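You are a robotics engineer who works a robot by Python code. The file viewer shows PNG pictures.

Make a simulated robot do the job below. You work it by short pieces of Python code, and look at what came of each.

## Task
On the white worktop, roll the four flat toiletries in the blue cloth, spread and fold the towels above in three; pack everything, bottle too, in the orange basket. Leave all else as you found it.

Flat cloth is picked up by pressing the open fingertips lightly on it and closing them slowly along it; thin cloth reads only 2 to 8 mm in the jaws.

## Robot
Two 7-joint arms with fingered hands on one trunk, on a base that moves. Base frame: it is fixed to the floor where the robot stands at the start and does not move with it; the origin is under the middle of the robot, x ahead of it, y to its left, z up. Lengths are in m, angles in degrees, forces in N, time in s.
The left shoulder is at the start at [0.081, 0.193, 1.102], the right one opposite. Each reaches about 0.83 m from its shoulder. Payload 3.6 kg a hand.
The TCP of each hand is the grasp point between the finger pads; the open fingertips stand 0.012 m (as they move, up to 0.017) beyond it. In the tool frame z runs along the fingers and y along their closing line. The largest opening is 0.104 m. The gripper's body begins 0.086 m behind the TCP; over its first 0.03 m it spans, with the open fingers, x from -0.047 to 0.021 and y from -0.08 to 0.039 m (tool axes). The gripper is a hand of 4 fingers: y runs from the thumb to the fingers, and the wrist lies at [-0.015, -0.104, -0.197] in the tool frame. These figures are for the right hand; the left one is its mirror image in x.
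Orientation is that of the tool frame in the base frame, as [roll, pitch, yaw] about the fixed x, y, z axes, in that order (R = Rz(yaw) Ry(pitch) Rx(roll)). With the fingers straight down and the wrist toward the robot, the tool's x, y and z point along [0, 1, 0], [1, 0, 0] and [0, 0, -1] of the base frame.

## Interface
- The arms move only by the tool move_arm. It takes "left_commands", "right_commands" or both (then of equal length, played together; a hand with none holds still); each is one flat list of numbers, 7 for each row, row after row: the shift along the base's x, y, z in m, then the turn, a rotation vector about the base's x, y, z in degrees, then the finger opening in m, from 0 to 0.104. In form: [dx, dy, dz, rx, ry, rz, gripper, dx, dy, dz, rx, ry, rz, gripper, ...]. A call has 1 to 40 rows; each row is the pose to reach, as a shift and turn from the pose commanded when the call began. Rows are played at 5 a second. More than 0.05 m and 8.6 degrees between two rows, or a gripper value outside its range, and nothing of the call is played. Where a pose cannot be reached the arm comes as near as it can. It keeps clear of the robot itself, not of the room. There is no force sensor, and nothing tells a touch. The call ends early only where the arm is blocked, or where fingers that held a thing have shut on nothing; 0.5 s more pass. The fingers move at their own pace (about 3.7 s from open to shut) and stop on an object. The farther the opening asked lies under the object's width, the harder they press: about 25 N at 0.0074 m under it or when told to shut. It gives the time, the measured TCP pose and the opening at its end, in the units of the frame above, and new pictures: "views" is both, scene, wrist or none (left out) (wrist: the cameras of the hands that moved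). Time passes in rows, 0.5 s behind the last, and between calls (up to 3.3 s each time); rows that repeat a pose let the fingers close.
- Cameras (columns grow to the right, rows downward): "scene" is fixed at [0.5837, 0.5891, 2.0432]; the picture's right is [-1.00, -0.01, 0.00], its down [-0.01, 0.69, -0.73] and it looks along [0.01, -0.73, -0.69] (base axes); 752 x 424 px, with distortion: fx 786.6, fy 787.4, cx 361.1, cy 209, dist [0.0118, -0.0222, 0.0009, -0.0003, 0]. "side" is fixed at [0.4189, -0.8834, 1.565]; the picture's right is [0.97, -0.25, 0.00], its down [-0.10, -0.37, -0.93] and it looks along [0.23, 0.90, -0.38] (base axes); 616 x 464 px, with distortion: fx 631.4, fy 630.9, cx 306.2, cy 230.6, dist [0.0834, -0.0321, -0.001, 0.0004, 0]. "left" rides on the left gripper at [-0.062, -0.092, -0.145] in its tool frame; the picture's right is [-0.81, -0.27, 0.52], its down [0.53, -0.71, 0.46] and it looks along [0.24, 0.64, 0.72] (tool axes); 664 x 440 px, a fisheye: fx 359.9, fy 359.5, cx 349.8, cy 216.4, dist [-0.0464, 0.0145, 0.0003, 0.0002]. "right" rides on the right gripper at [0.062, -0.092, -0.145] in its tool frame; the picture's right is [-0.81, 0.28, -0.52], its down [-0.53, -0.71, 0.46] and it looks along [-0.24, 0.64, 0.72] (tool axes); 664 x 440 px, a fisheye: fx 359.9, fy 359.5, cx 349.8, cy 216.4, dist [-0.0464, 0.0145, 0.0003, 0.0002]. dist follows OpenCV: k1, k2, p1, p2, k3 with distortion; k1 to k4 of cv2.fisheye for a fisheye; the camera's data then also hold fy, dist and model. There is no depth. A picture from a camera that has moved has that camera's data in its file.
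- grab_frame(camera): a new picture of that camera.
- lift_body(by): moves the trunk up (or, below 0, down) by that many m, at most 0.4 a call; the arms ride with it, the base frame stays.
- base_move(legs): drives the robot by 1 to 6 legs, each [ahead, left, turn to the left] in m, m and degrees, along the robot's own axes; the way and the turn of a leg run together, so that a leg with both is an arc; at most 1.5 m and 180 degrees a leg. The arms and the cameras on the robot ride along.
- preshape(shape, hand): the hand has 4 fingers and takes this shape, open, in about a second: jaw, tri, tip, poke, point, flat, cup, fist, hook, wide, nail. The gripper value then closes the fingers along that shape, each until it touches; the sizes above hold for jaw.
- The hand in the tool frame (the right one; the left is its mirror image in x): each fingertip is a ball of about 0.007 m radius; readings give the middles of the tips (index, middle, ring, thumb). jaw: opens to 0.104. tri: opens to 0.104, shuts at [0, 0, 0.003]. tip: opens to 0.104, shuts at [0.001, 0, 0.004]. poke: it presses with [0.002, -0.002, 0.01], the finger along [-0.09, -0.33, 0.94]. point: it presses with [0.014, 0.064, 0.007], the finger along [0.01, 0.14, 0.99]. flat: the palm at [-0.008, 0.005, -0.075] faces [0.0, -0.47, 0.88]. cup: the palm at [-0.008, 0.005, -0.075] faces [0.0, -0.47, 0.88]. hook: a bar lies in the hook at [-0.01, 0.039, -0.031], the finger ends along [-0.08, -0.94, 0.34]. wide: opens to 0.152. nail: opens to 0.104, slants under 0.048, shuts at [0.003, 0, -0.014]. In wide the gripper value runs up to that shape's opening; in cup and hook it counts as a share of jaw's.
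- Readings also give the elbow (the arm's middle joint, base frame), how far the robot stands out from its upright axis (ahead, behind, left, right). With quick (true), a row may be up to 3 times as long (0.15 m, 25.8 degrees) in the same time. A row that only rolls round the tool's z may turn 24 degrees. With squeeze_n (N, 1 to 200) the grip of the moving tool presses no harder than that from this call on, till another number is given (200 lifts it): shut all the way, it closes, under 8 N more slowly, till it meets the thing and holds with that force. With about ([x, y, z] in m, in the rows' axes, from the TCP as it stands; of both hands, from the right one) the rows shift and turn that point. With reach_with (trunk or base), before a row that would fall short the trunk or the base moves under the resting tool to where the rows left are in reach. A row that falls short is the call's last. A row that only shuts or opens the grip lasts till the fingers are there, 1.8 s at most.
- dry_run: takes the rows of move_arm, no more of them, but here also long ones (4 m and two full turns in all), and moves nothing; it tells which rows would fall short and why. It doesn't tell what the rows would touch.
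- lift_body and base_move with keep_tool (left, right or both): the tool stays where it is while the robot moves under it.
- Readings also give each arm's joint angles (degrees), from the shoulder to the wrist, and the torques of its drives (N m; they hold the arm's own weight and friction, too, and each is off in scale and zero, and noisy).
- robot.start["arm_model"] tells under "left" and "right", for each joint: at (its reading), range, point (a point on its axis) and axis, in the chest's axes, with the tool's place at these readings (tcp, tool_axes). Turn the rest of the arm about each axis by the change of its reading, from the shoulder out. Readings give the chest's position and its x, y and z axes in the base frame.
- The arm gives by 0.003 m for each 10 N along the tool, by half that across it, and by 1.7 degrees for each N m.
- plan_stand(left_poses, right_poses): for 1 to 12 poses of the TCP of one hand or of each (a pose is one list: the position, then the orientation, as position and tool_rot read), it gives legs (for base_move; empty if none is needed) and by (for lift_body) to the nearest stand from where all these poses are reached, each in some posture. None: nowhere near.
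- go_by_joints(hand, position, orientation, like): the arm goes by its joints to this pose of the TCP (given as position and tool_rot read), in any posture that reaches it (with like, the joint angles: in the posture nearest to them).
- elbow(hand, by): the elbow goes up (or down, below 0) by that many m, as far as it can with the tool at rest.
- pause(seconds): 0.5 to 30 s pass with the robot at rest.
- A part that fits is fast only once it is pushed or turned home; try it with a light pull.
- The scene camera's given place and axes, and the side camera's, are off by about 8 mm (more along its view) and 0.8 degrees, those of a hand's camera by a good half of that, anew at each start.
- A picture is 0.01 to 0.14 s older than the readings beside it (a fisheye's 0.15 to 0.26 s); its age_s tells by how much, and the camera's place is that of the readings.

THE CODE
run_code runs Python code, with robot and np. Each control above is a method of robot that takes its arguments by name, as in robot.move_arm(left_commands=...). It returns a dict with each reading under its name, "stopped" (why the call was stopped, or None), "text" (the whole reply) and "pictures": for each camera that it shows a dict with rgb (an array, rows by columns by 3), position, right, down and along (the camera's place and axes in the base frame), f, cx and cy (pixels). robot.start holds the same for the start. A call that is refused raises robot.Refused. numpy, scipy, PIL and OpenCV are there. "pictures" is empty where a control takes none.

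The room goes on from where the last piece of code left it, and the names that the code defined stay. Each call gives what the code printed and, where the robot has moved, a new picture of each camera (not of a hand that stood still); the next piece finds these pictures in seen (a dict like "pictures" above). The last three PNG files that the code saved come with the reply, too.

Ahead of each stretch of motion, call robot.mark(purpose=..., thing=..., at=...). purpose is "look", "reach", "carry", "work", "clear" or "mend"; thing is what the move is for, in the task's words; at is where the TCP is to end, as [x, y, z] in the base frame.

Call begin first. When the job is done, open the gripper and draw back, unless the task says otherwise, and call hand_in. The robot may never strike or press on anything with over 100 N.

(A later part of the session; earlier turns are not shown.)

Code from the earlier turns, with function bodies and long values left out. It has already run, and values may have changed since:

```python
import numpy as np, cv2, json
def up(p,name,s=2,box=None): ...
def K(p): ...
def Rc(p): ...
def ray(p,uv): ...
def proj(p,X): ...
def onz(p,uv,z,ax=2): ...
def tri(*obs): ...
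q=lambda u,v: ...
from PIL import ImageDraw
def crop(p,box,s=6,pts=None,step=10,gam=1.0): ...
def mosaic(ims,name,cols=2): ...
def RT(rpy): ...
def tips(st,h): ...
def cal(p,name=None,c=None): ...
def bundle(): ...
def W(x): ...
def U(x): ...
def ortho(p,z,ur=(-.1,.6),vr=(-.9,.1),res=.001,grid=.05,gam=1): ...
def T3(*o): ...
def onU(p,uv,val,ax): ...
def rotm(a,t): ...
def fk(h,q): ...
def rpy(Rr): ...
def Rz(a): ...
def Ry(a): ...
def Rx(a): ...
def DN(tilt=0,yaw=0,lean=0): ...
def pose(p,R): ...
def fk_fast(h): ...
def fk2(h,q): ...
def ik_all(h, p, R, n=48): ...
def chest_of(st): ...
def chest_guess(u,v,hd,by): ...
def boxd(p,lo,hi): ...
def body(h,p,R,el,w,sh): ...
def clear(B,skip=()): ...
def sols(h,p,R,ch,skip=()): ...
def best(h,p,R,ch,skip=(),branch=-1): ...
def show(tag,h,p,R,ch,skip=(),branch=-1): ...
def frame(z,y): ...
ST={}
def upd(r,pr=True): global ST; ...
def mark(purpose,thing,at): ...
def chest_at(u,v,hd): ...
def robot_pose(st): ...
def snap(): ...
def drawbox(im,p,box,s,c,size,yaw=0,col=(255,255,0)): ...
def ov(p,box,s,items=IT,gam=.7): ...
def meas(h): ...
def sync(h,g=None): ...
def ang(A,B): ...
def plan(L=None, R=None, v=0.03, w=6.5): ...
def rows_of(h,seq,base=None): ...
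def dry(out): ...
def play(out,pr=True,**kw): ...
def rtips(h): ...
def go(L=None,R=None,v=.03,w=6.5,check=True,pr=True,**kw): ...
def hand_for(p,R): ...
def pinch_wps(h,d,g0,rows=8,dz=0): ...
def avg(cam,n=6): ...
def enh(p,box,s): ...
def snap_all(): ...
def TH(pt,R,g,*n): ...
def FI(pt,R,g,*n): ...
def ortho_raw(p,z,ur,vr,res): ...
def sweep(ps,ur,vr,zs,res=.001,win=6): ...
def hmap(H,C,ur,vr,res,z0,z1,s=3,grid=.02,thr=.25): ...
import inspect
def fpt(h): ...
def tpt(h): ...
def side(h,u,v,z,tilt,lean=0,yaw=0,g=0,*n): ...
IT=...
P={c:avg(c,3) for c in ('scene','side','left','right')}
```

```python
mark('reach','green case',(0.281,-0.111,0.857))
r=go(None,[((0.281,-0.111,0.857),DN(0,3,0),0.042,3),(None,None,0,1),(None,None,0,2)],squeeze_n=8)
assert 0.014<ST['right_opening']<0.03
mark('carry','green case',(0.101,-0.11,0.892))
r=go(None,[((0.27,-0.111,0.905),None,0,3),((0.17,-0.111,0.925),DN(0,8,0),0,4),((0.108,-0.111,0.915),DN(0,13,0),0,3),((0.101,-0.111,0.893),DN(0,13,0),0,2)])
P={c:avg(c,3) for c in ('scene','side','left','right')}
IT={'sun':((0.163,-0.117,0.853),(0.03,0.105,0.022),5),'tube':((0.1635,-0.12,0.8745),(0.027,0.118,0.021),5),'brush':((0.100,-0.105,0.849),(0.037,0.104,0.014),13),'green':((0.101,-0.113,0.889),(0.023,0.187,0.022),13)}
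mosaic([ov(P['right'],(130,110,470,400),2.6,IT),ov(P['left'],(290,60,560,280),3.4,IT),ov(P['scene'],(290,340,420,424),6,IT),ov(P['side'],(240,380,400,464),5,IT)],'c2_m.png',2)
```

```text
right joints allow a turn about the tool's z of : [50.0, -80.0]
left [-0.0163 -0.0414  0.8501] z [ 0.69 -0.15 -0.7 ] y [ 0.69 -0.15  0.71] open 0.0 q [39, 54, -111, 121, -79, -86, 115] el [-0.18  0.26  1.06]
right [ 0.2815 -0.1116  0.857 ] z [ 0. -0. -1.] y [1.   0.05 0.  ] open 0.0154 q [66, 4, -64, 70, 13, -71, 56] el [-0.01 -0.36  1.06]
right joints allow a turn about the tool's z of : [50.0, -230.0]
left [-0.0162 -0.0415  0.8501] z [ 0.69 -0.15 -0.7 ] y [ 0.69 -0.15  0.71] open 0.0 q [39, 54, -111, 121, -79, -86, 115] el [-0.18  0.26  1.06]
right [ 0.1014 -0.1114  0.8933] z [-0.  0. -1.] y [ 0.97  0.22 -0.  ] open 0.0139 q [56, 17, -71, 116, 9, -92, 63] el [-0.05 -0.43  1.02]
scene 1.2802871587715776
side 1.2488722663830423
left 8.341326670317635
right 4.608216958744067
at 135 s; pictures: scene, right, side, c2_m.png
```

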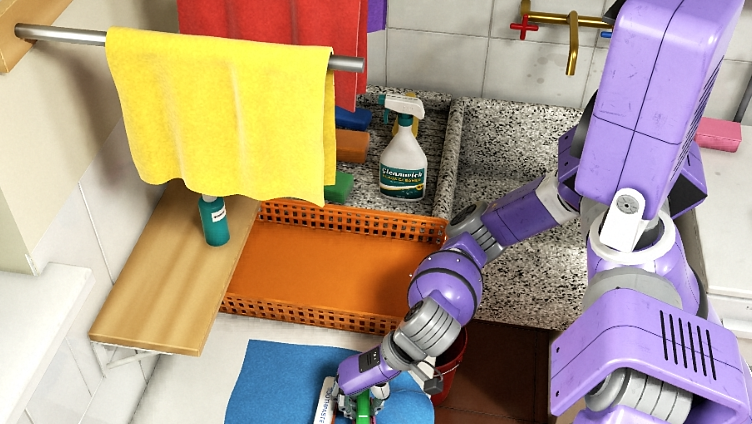

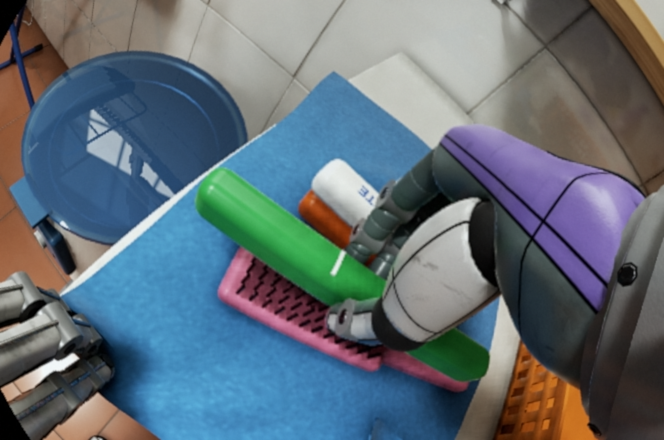

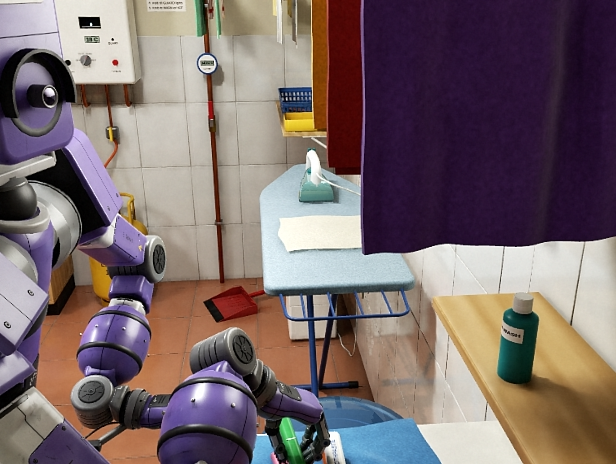

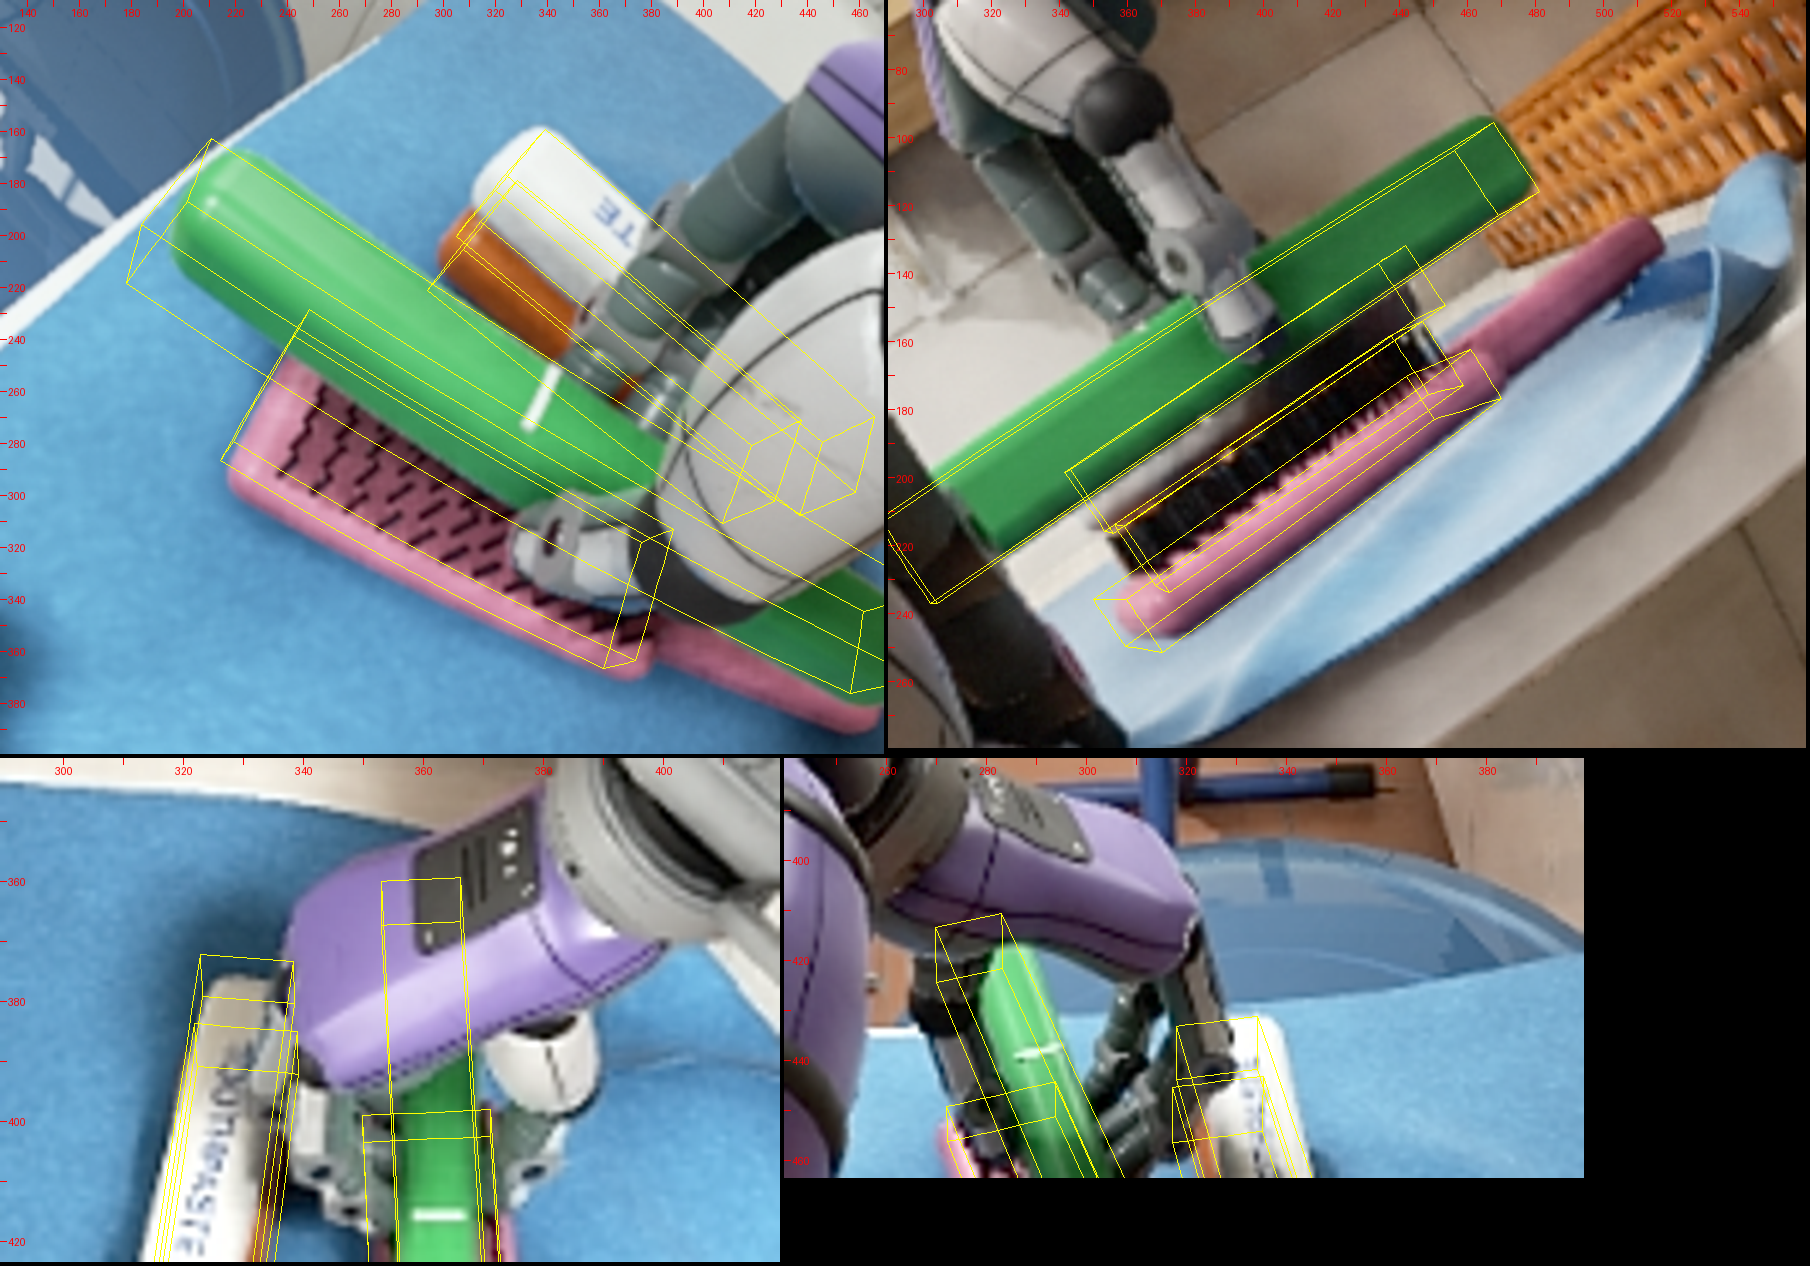

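```python
mark('carry','green case',(0.099,-0.111,0.885))
r=go(None,[((0.099,-0.111,0.889),DN(0,17,0),0,2),((0.099,-0.111,0.8848),None,0,2)],pr=False)
mark('clear','green case',(0.12,-0.103,0.92))
r=go(None,[(None,None,0.036,5),((0.099,-0.111,0.915),None,0.05,3),((0.121,-0.103,0.925),DN(22,6,0),0.104,8)])
P={c:avg(c,3) for c in ('scene','side','left','right')}
IT['green']=((0.100,-0.115,0.881),(0.023,0.187,0.022),13); IT['brush']=((0.098,-0.106,0.849),(0.037,0.104,0.014),13)
mosaic([ov(P['right'],(130,150,470,440),2.6,IT),ov(P['left'],(290,60,560,280),3.4,IT),ov(P['scene'],(290,340,420,424),6,IT),ov(P['side'],(240,380,400,464),5,IT)],'c2_n.png',2)
print(rtips('right'))
```

```text
right joints allow a turn about the tool's z of : [40.0, -230.0]
right joints allow a turn about the tool's z of : [60.0, -280.0]
left [-0.0163 -0.0414  0.8501] z [ 0.69 -0.15 -0.7 ] y [ 0.69 -0.15  0.71] open 0.0 q [39, 54, -111, 121, -79, -86, 115] el [-0.18  0.26  1.06]
right [ 0.1211 -0.1036  0.925 ] z [ 0.37  0.04 -0.93] y [0.92 0.1  0.37] open 0.0969 q [54, 16, -80, 119, -19, -93, 74] el [-0.06 -0.42  1.01]
scene 1.28426397531112
side 1.24888276235259
left 5.273450620664476
right 4.675822608616284
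[[ 0.1746 -0.0913  0.9437]
 [ 0.1784 -0.1083  0.9431]
 [ 0.1775 -0.125   0.946 ]
 [ 0.0672 -0.1092  0.9009]]
at 141 s; pictures: scene, right, side, c2_n.png
```

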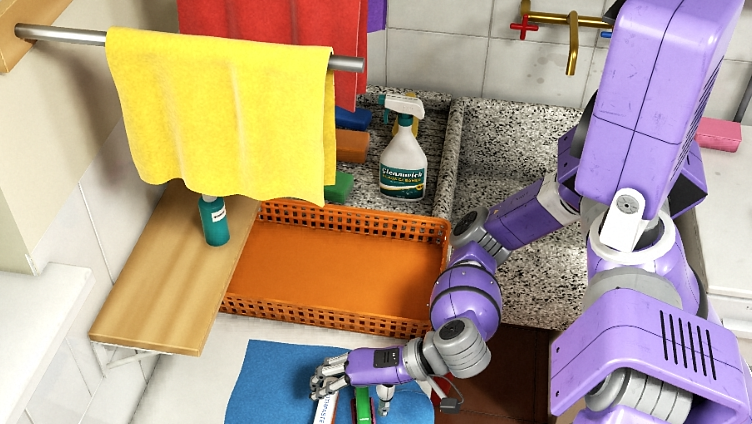

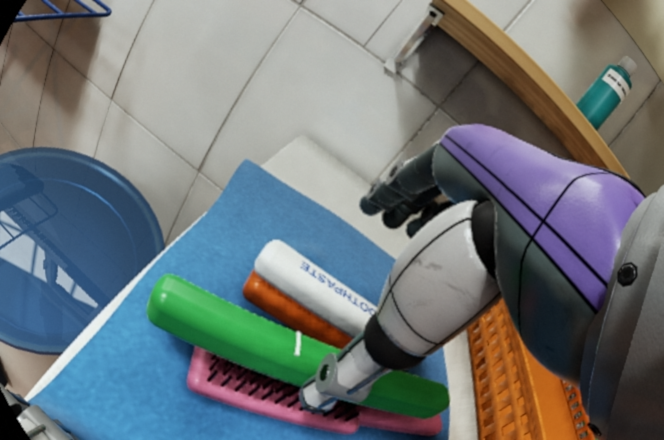

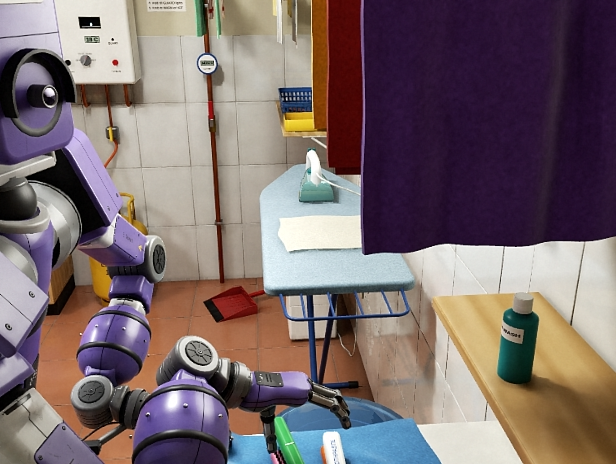

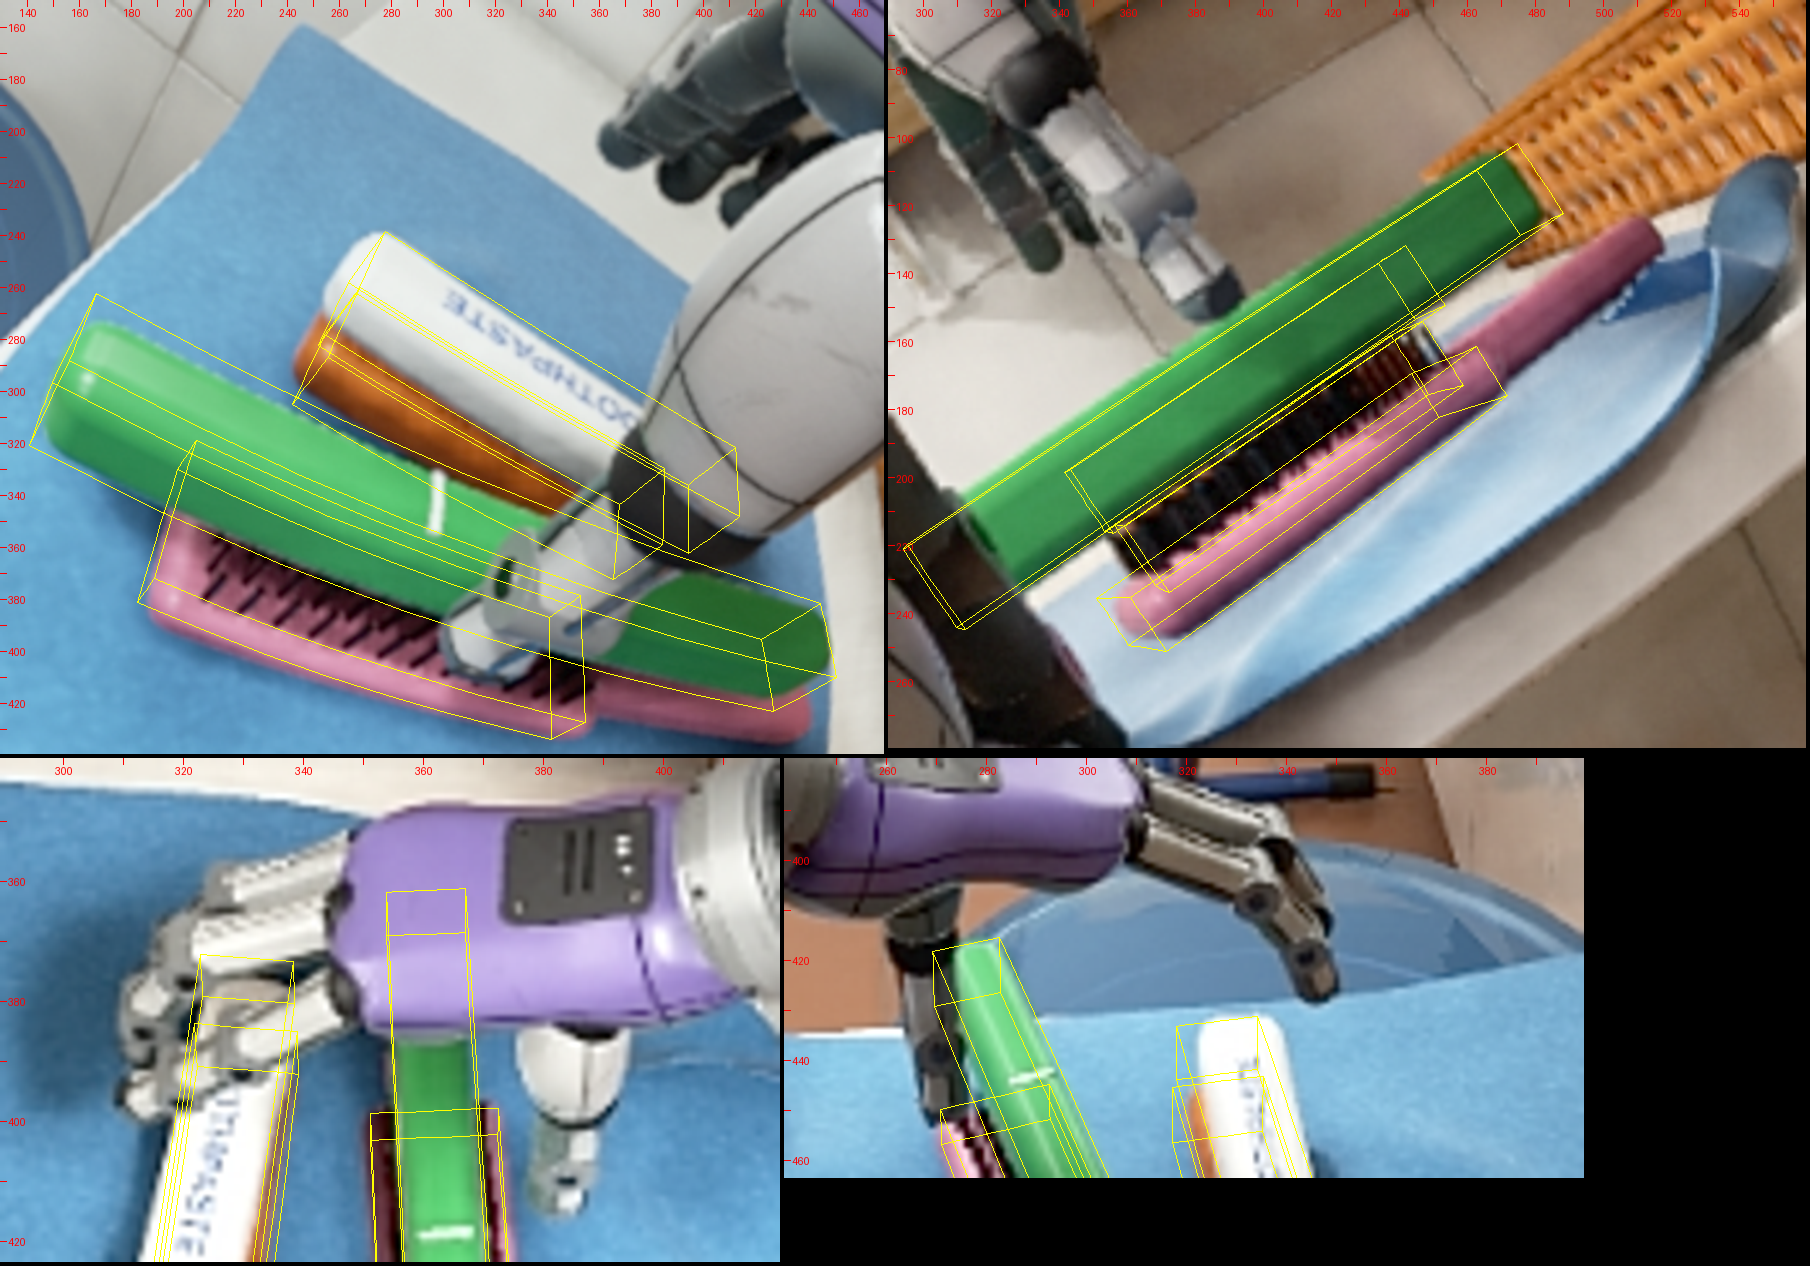

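```python
wp=[TH((0.066,-0.108,0.853),DN(22,6,0),0.104,3),TH((0.085,-0.108,0.852),DN(14,5,0),0.104,4),TH((0.098,-0.108,0.852),DN(4,4,0),0.09,4),TH((0.103,-0.108,0.8525),DN(1,4,0),0.074,4),TH((0.104,-0.108,0.8525),DN(1,4,0),0.058,4),(None,None,None,2)]
mark('work','toiletries',wp[-2][0])
r=go(None,wp,squeeze_n=4)
print(rtips('right'))
P={c:avg(c,3) for c in ('scene','side','left','right')}
IT['green']=((0.131,-0.115,0.881),(0.023,0.187,0.022),4); IT['brush']=((0.129,-0.106,0.849),(0.037,0.104,0.014),4)
mosaic([ov(P['right'],(130,110,470,400),2.6,IT),ov(P['left'],(290,60,560,280),3.4,IT),ov(P['scene'],(290,340,420,424),6,IT),ov(P['side'],(240,380,400,464),5,IT)],'c2_o.png',2)
```

```text
right joints allow a turn about the tool's z of : [60.0, -220.0]
left [-0.0163 -0.0414  0.85  ] z [ 0.69 -0.15 -0.71] y [ 0.69 -0.15  0.71] open 0.0 q [39, 54, -111, 121, -79, -86, 115] el [-0.18  0.26  1.06]
right [ 0.1416 -0.1057  0.8559] z [ 0.02  0.01 -1.  ] y [1.   0.07 0.02] open 0.0905 q [56, 13, -73, 103, 4, -88, 70] el [-0.05 -0.4   1.02]
[[ 0.19   -0.0969  0.8513]
 [ 0.1941 -0.1126  0.8524]
 [ 0.1932 -0.1295  0.8562]
 [ 0.0963 -0.1085  0.8514]]
scene 1.390147238391543
side 1.296338539334229
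left 3.6985658543263966
right 25.547975994888645
at 151 s; pictures: scene, right, side, c2_o.png
```

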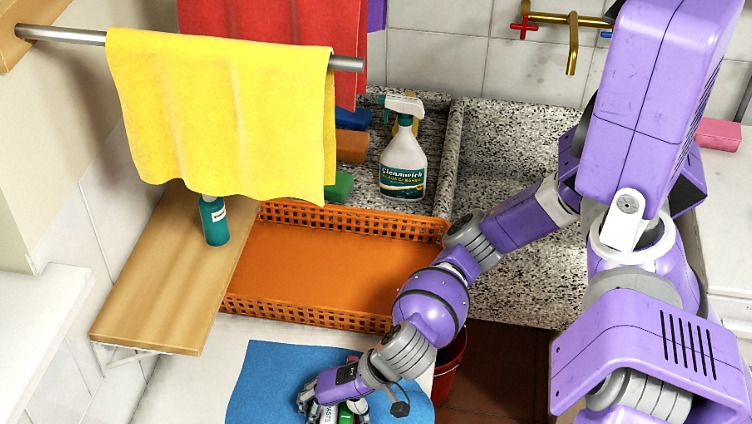

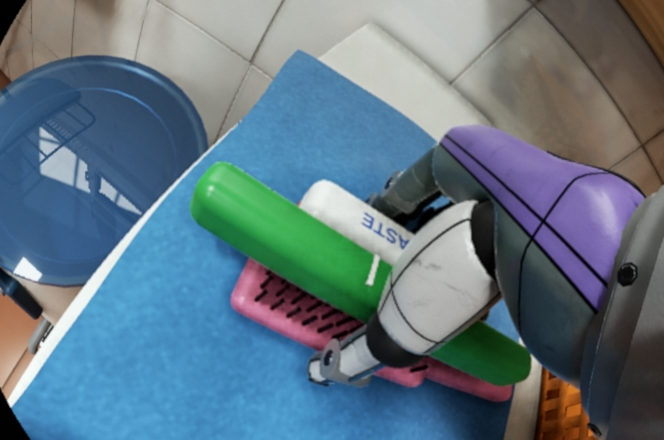

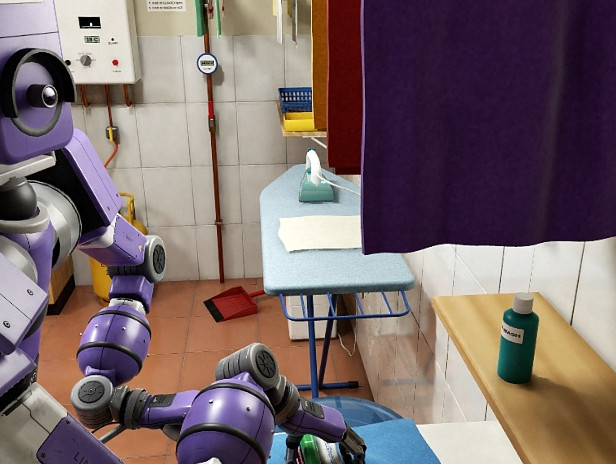

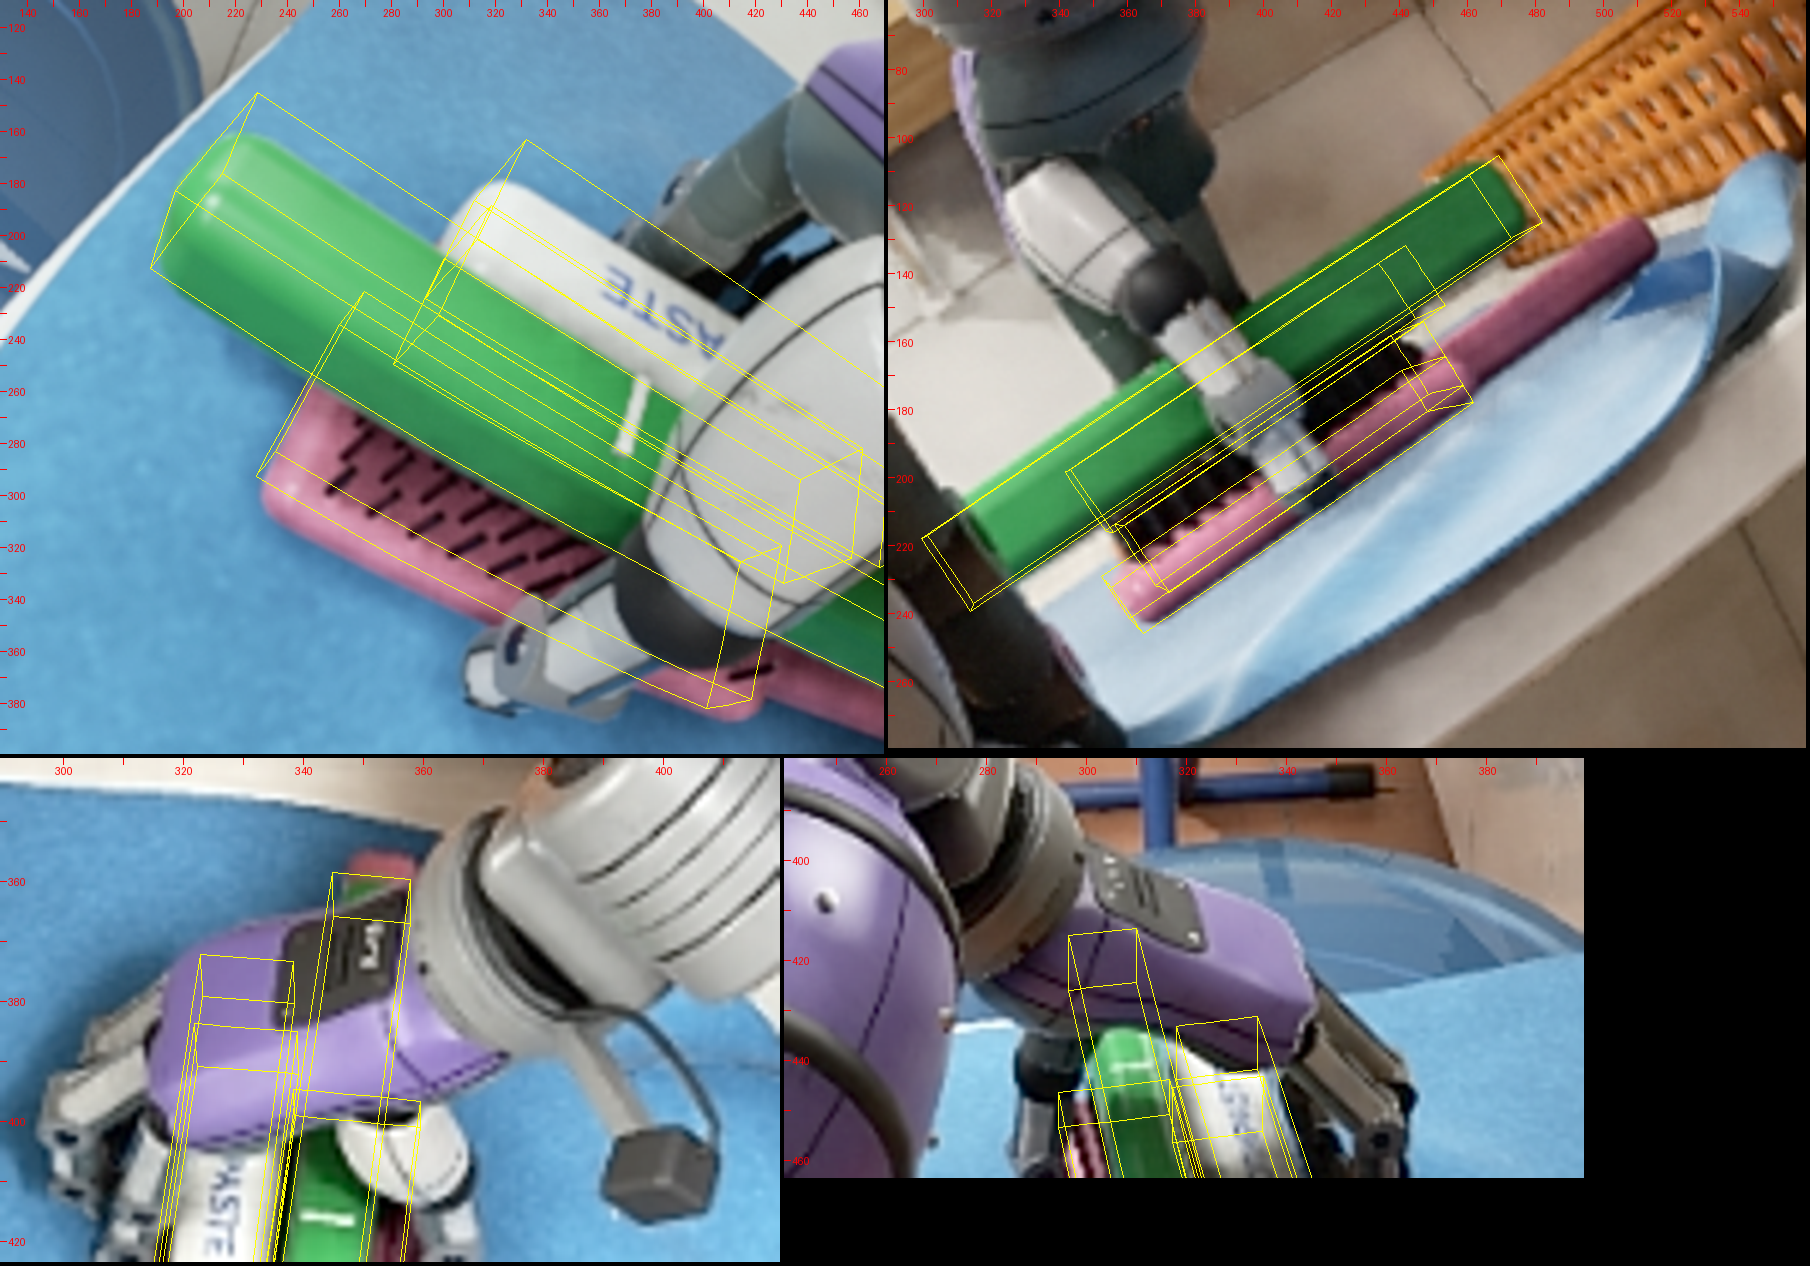

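```python
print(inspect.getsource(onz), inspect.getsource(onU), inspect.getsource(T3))
Pl=avg('left',6); Ps=avg('scene',4); Pr=avg('right',3)
cl,cs=cal(Pl),cal(Ps)
im=crop(Pl,(470,90,580,240),6,gam=.8); d=ImageDraw.Draw(im)
cols=['red','yellow','lime','cyan','magenta','white','orange']
for (uv,c) in zip([(387,391),(400,389.5),(412,389),(420,391),(427,396),(431,404),(396,358)],cols):
    pts=np.array([onU(cs,uv,z,2) for z in np.arange(.842,.873,.005)])
    q=proj(cl,W(pts)); print(uv,c,pts[0].round(3),pts[-1].round(3))
    for x,y in q: d.ellipse([(x-470+.5)*6-2,(y-90+.5)*6-2,(x-470+.5)*6+2,(y-90+.5)*6+2],fill=c)
mosaic([im,crop(Ps,(370,340,450,424),9,gam=.8)],'c2_p.png',2)
```

```text
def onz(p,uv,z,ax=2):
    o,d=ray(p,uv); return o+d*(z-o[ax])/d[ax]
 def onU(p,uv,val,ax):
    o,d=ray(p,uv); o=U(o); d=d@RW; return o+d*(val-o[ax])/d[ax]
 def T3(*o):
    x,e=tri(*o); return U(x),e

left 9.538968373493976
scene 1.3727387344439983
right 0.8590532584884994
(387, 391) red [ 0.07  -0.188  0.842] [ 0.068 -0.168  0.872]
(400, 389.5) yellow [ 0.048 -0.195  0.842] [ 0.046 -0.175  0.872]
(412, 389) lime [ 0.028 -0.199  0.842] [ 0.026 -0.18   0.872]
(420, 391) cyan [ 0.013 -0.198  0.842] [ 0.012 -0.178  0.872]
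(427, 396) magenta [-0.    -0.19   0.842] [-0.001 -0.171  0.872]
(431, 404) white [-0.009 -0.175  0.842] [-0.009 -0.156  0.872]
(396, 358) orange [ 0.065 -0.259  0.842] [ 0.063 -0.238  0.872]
at 159 s; pictures: c2_p.png
```

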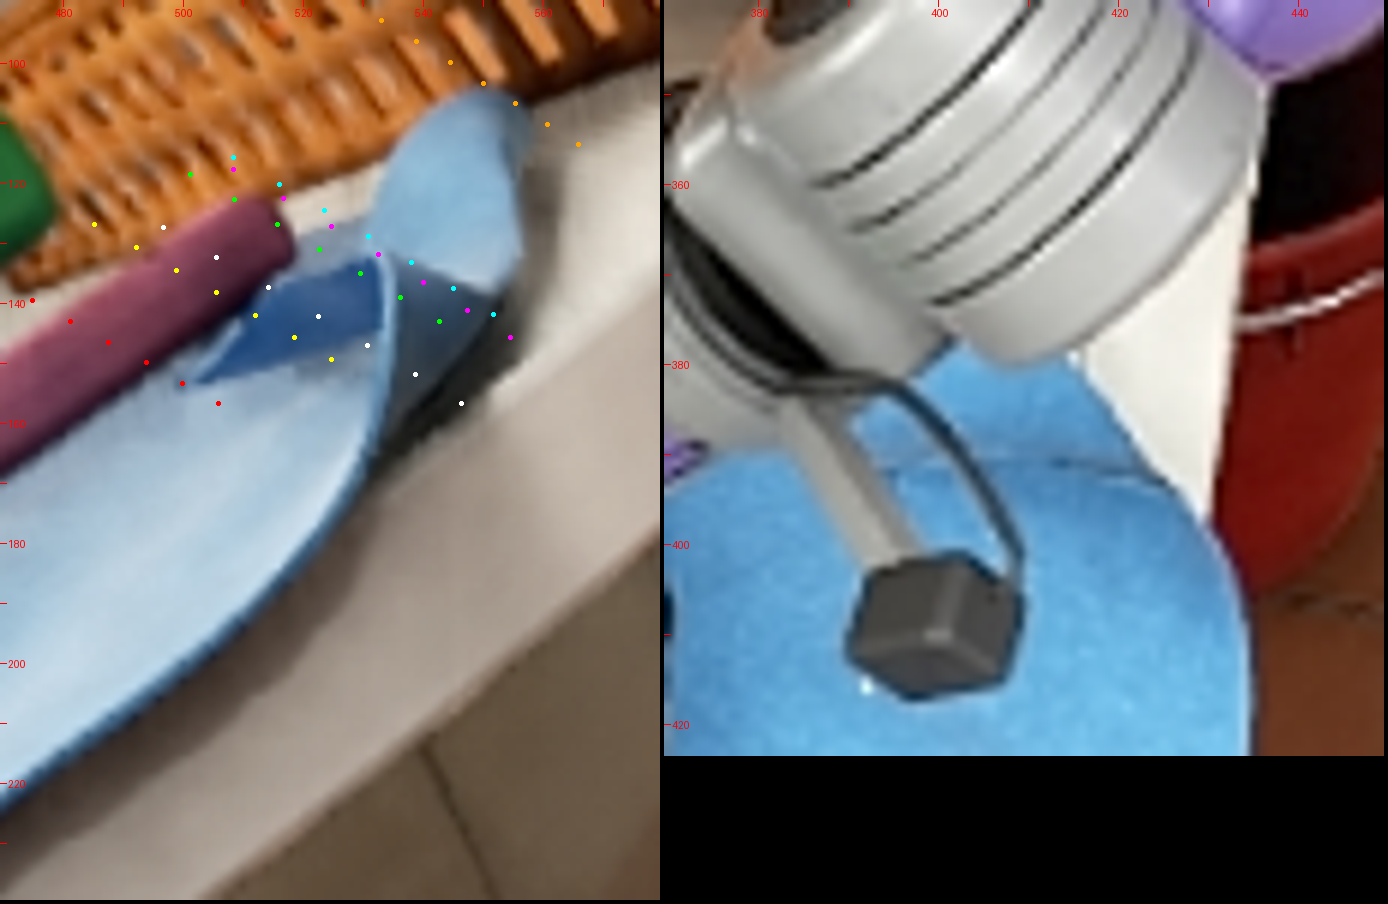

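```python
def tipsat(h,wp):
    p,R,g=wp[:3]; s=1 if h=='right' else -1
    loc=np.array([[.006*s,g/2+.007,.004],[-.011*s,g/2+.007,.0045],[-.028*s,g/2+.008,.0],[0,-g/2-.008,.003]])
    return np.array(p)+loc@R.T
def RG(pt,R,g,*n,h='right',i=2):
    off=tipsat(h,(np.zeros(3),R,g))[i]; return (np.array(pt)-off,R,g)+n
Rs=DN(38,4,8)
wp=[(None,None,0.088,6),((0.1416,-0.1057,0.915),DN(3,4,0),0.09,4),RG((0.09,-0.16,0.935),DN(25,4,5),0.08),RG((0.036,-0.166,0.89),Rs,0.075),RG((0.036,-0.166,0.851),Rs,0.075,3),
    RG((0.028,-0.20,0.851),Rs,0.07,4),RG((0.008,-0.262,0.8515),Rs,0.05,6)]
for w in wp[2:]: print(tipsat('right',w).round(3).tolist())
out=plan(None,wp); print(len(out['right']),dry(out))
```

```text
[[0.087, -0.126, 0.934], [0.089, -0.143, 0.932], [0.09, -0.16, 0.935], [0.001, -0.138, 0.894]]
[[0.032, -0.132, 0.89], [0.035, -0.149, 0.888], [0.036, -0.166, 0.89], [-0.038, -0.143, 0.835]]
[[0.032, -0.132, 0.851], [0.035, -0.149, 0.849], [0.036, -0.166, 0.851], [-0.038, -0.143, 0.796]]
[[0.024, -0.166, 0.851], [0.027, -0.183, 0.849], [0.028, -0.2, 0.851], [-0.042, -0.177, 0.799]]
[[0.004, -0.228, 0.851], [0.007, -0.245, 0.849], [0.008, -0.262, 0.852], [-0.046, -0.238, 0.812]]
30 every row is in reach
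right fingertips at the last pose, as now bent (base frame): [[0.489, -0.223, 0.858], [0.488, -0.24, 0.855], [0.485, -0.256, 0.857], [0.421, -0.221, 0.806]]
at 161 s; pictures: scene, right, side
```

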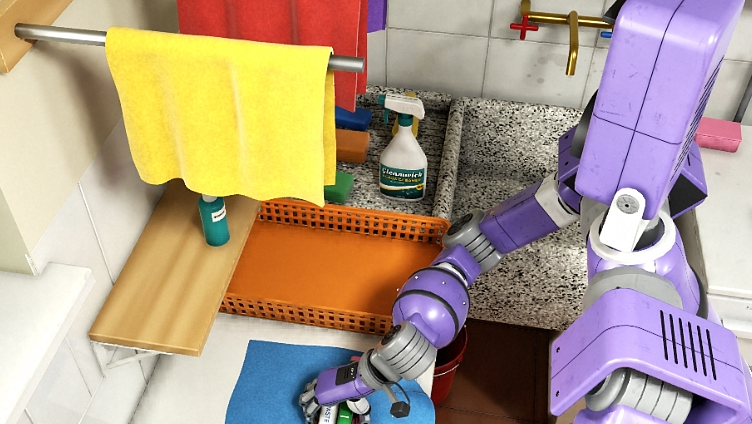

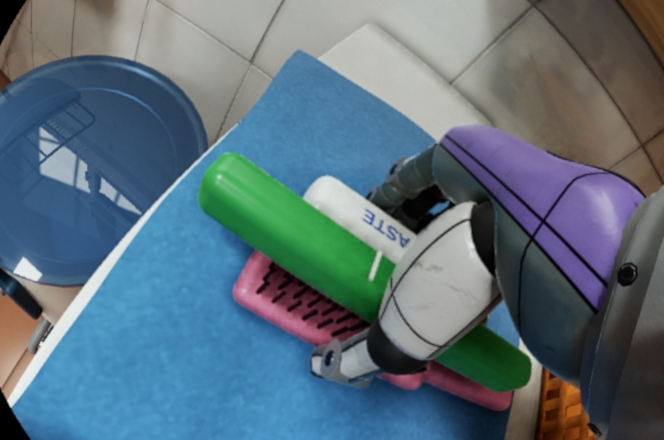

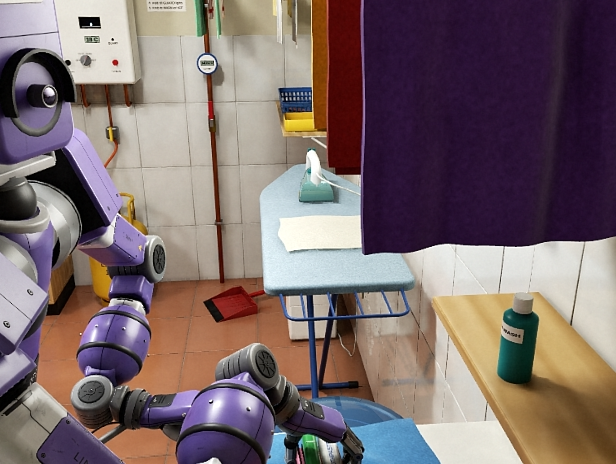

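```python
mark('clear','toiletries',(0.1416,-0.1057,0.915))
r=go(None,[(None,None,0.088,6)],pr=False,squeeze_n=20); print(ST['right_opening'])
assert ST['right_opening']>0.08
wp=[((0.1416,-0.1057,0.915),DN(3,4,0),0.09,4),RG((0.09,-0.16,0.937),DN(25,4,5),0.08),RG((0.036,-0.166,0.89),Rs,0.075),RG((0.036,-0.166,0.853),Rs,0.075,3),
    RG((0.028,-0.20,0.853),Rs,0.07,4),RG((0.008,-0.262,0.853),Rs,0.05,6)]
mark('mend','blue cloth',wp[-1][0])
r=go(None,wp); print(rtips('right'))
P={c:avg(c,3) for c in ('scene','left','right')}
mosaic([crop(P['scene'],(300,330,480,424),5,gam=.8),crop(P['left'],(420,60,620,240),4,gam=.7),crop(P['right'],(130,110,450,340),3,gam=.7)],'c2_q.png',2)
```

```text
right joints allow a turn about the tool's z of : [60.0, -220.0]
0.0893
right joints allow a turn about the tool's z of : [40.0, -280.0]
left [-0.0163 -0.0414  0.85  ] z [ 0.69 -0.15 -0.71] y [ 0.69 -0.15  0.71] open 0.0 q [39, 54, -111, 121, -79, -86, 115] el [-0.18  0.26  1.06]
right [-0.022  -0.2368  0.8357] z [ 0.6   0.18 -0.78] y [0.79 0.05 0.62] open 0.0493 q [38, 44, -108, 122, -69, -86, 112] el [-0.17 -0.56  1.03]
[[ 0.0044 -0.2282  0.8539]
 [ 0.0075 -0.2449  0.8522]
 [ 0.0069 -0.2614  0.8524]
 [-0.0444 -0.2378  0.8137]]
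scene 1.2841207513716044
left 2.430330412559328
right 8.15998653705732
at 170 s; pictures: scene, right, side, c2_q.png
```

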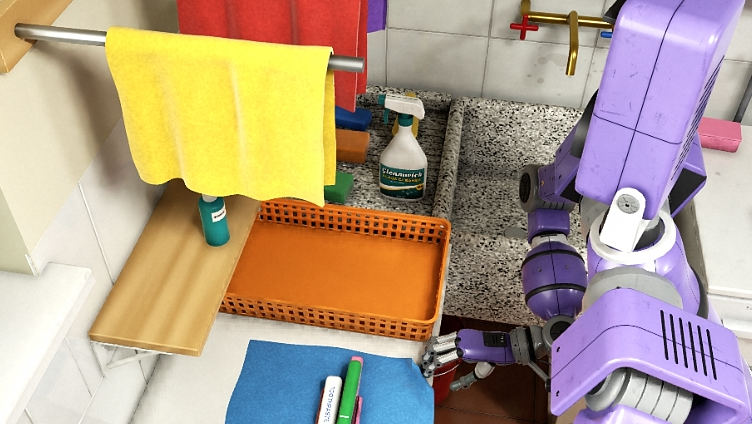

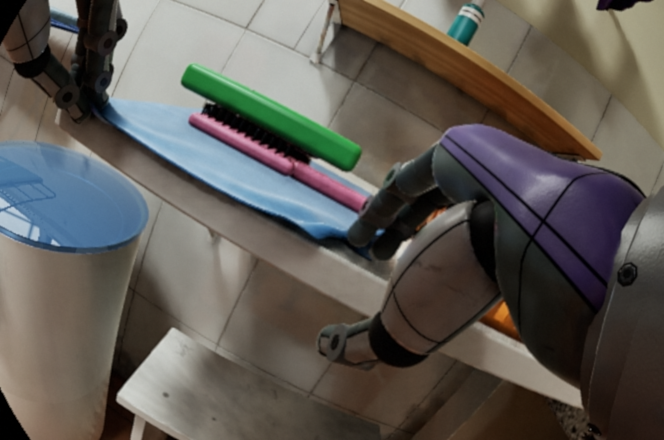

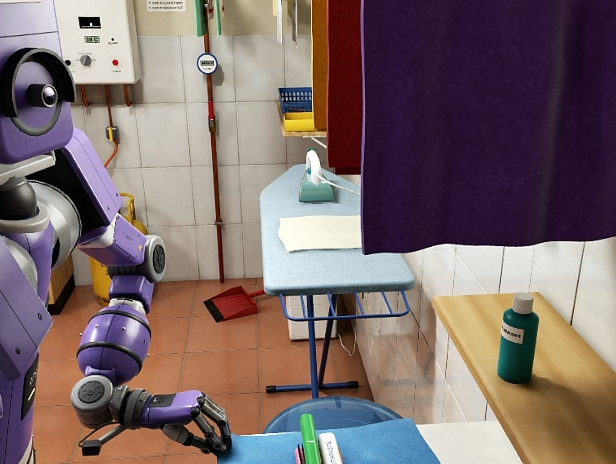

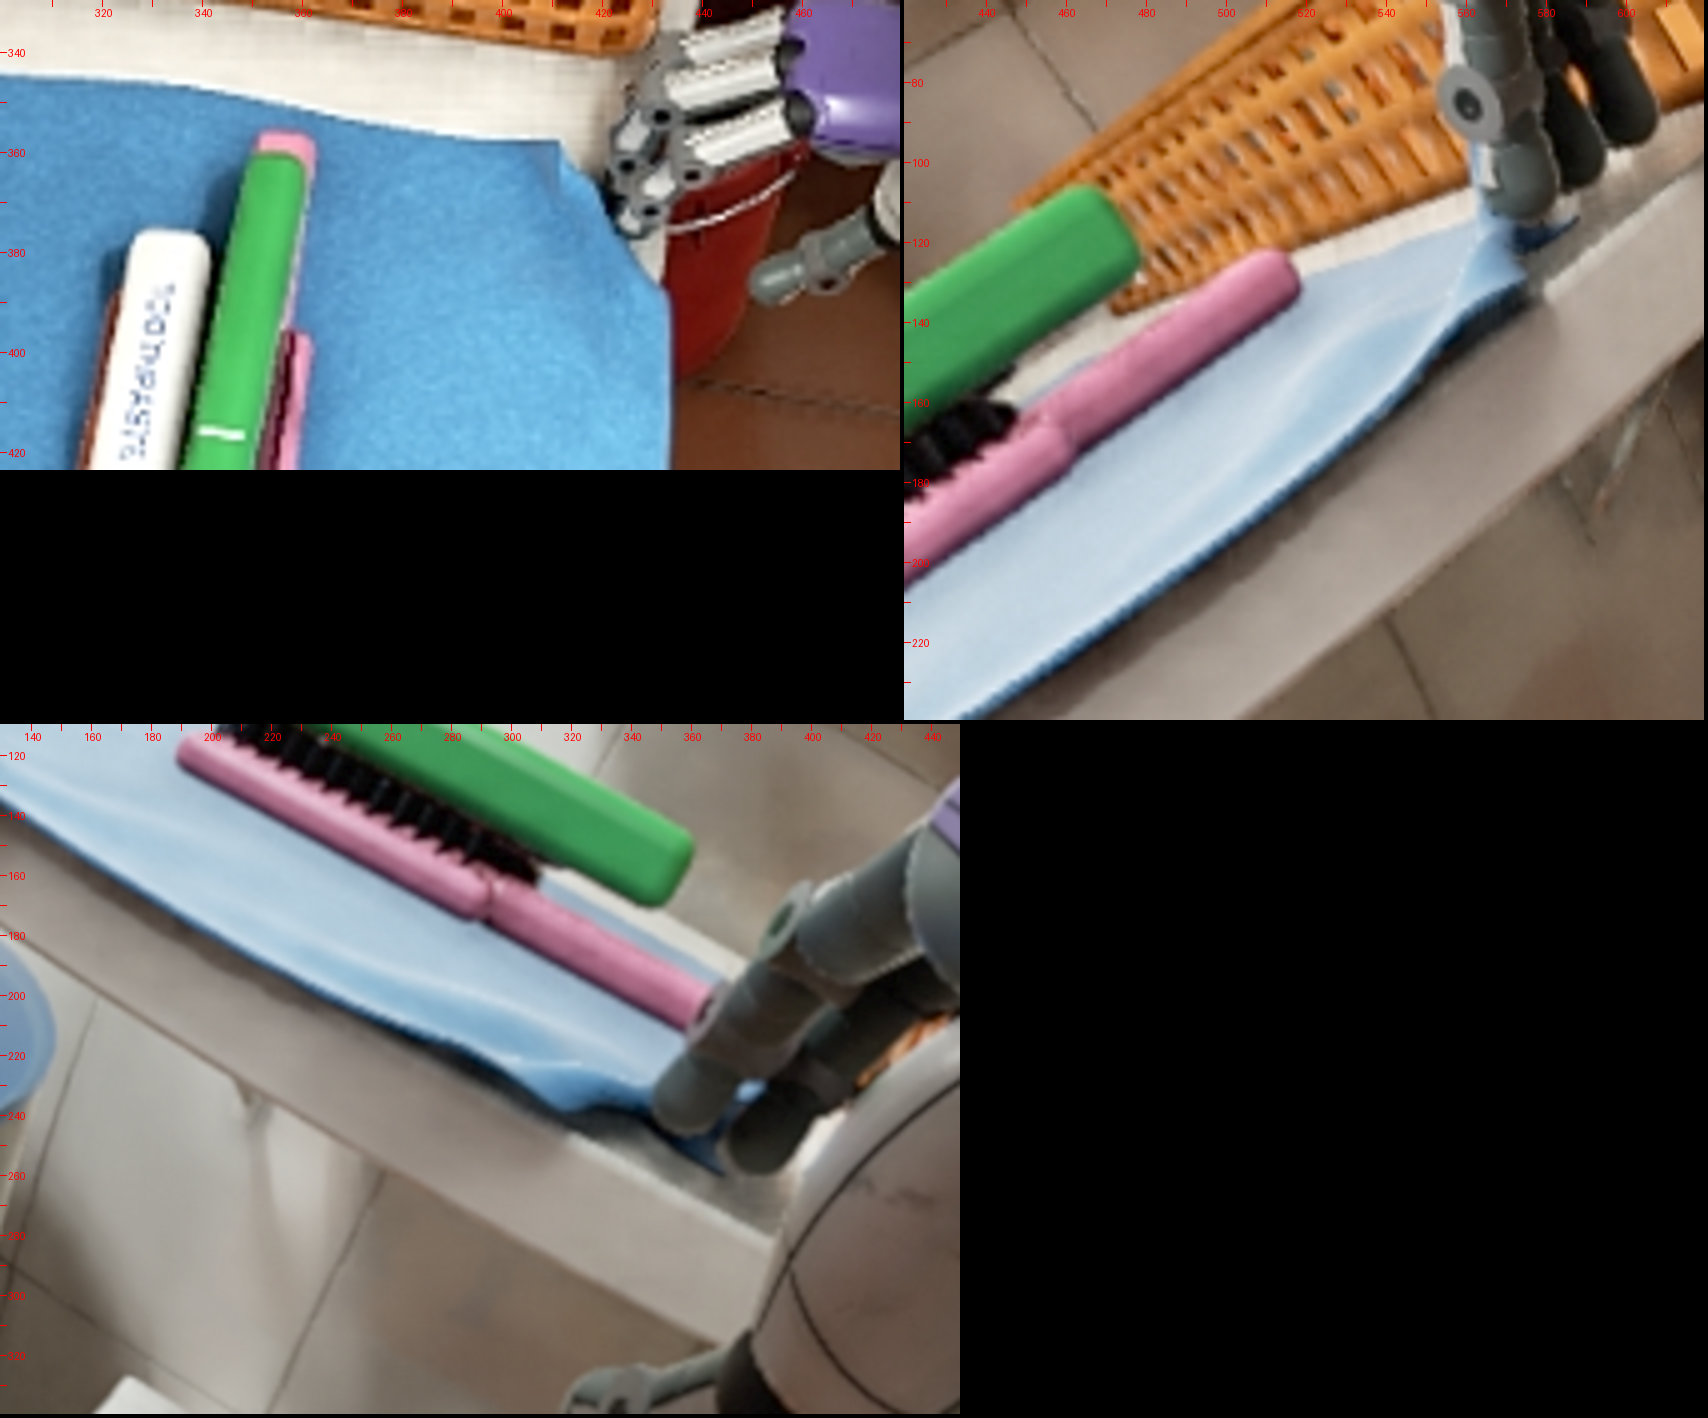

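```python
def edge_pinch(v,R,u0=0.015,zc=0.848):
    return [FI((u0,v,zc),R,0.034,2),FI((0.001,v,zc),R,0.012,5),FI((-0.001,v,zc+.005),R,0.004,2),FI((0.001,v,zc+.011),R,0,2),(None,None,0,2)]
Rp=DN(50,8,0)
wp=[FI((0.006,-0.228,0.866),DN(42,6,5),0.046,2),FI((0.016,-0.178,0.864),Rp,0.04,3)]+edge_pinch(-0.176,Rp)
for w in wp[:-1]: print(tipsat('right',w).round(3).tolist())
mark('reach','blue cloth',wp[-2][0])
r=go(None,wp,squeeze_n=20); print(rtips('right'))
P={c:avg(c,3) for c in ('scene','left','right')}
mosaic([crop(P['scene'],(300,330,480,424),5,gam=.8),crop(P['left'],(420,60,620,240),4,gam=.7),crop(P['right'],(130,150,450,380),3,gam=.7)],'c2_r.png',2)
```

```text
[[0.005, -0.222, 0.867], [0.008, -0.239, 0.865], [0.008, -0.256, 0.868], [-0.04, -0.233, 0.826]]
[[0.015, -0.172, 0.864], [0.017, -0.189, 0.864], [0.017, -0.206, 0.868], [-0.02, -0.183, 0.823]]
[[0.014, -0.17, 0.848], [0.016, -0.187, 0.848], [0.016, -0.204, 0.852], [-0.017, -0.181, 0.811]]
[[-0.0, -0.17, 0.848], [0.002, -0.187, 0.848], [0.002, -0.204, 0.852], [-0.017, -0.179, 0.828]]
[[-0.002, -0.17, 0.853], [0.0, -0.187, 0.853], [-0.0, -0.204, 0.857], [-0.014, -0.178, 0.839]]
[[-0.0, -0.17, 0.859], [0.002, -0.187, 0.859], [0.002, -0.204, 0.863], [-0.01, -0.178, 0.848]]
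right joints allow a turn about the tool's z of : [70.0, -190.0]
left [-0.0165 -0.0414  0.8501] z [ 0.69 -0.15 -0.7 ] y [ 0.69 -0.15  0.71] open 0.0 q [39, 54, -111, 121, -79, -86, 115] el [-0.18  0.26  1.06]
right [-0.0074 -0.1774  0.8562] z [ 0.76  0.11 -0.64] y [0.64 0.09 0.77] open 0.0 q [37, 30, -107, 112, -77, -94, 102] el [-0.17 -0.49  0.99]
[[-0.0034 -0.171   0.8563]
 [-0.0013 -0.1882  0.8549]
 [-0.0035 -0.2043  0.855 ]
 [-0.0111 -0.1776  0.8467]]
scene 1.2843497005887863
left 1.846114001460387
right 4.466722572106608
at 174 s; pictures: scene, right, side, c2_r.png
```

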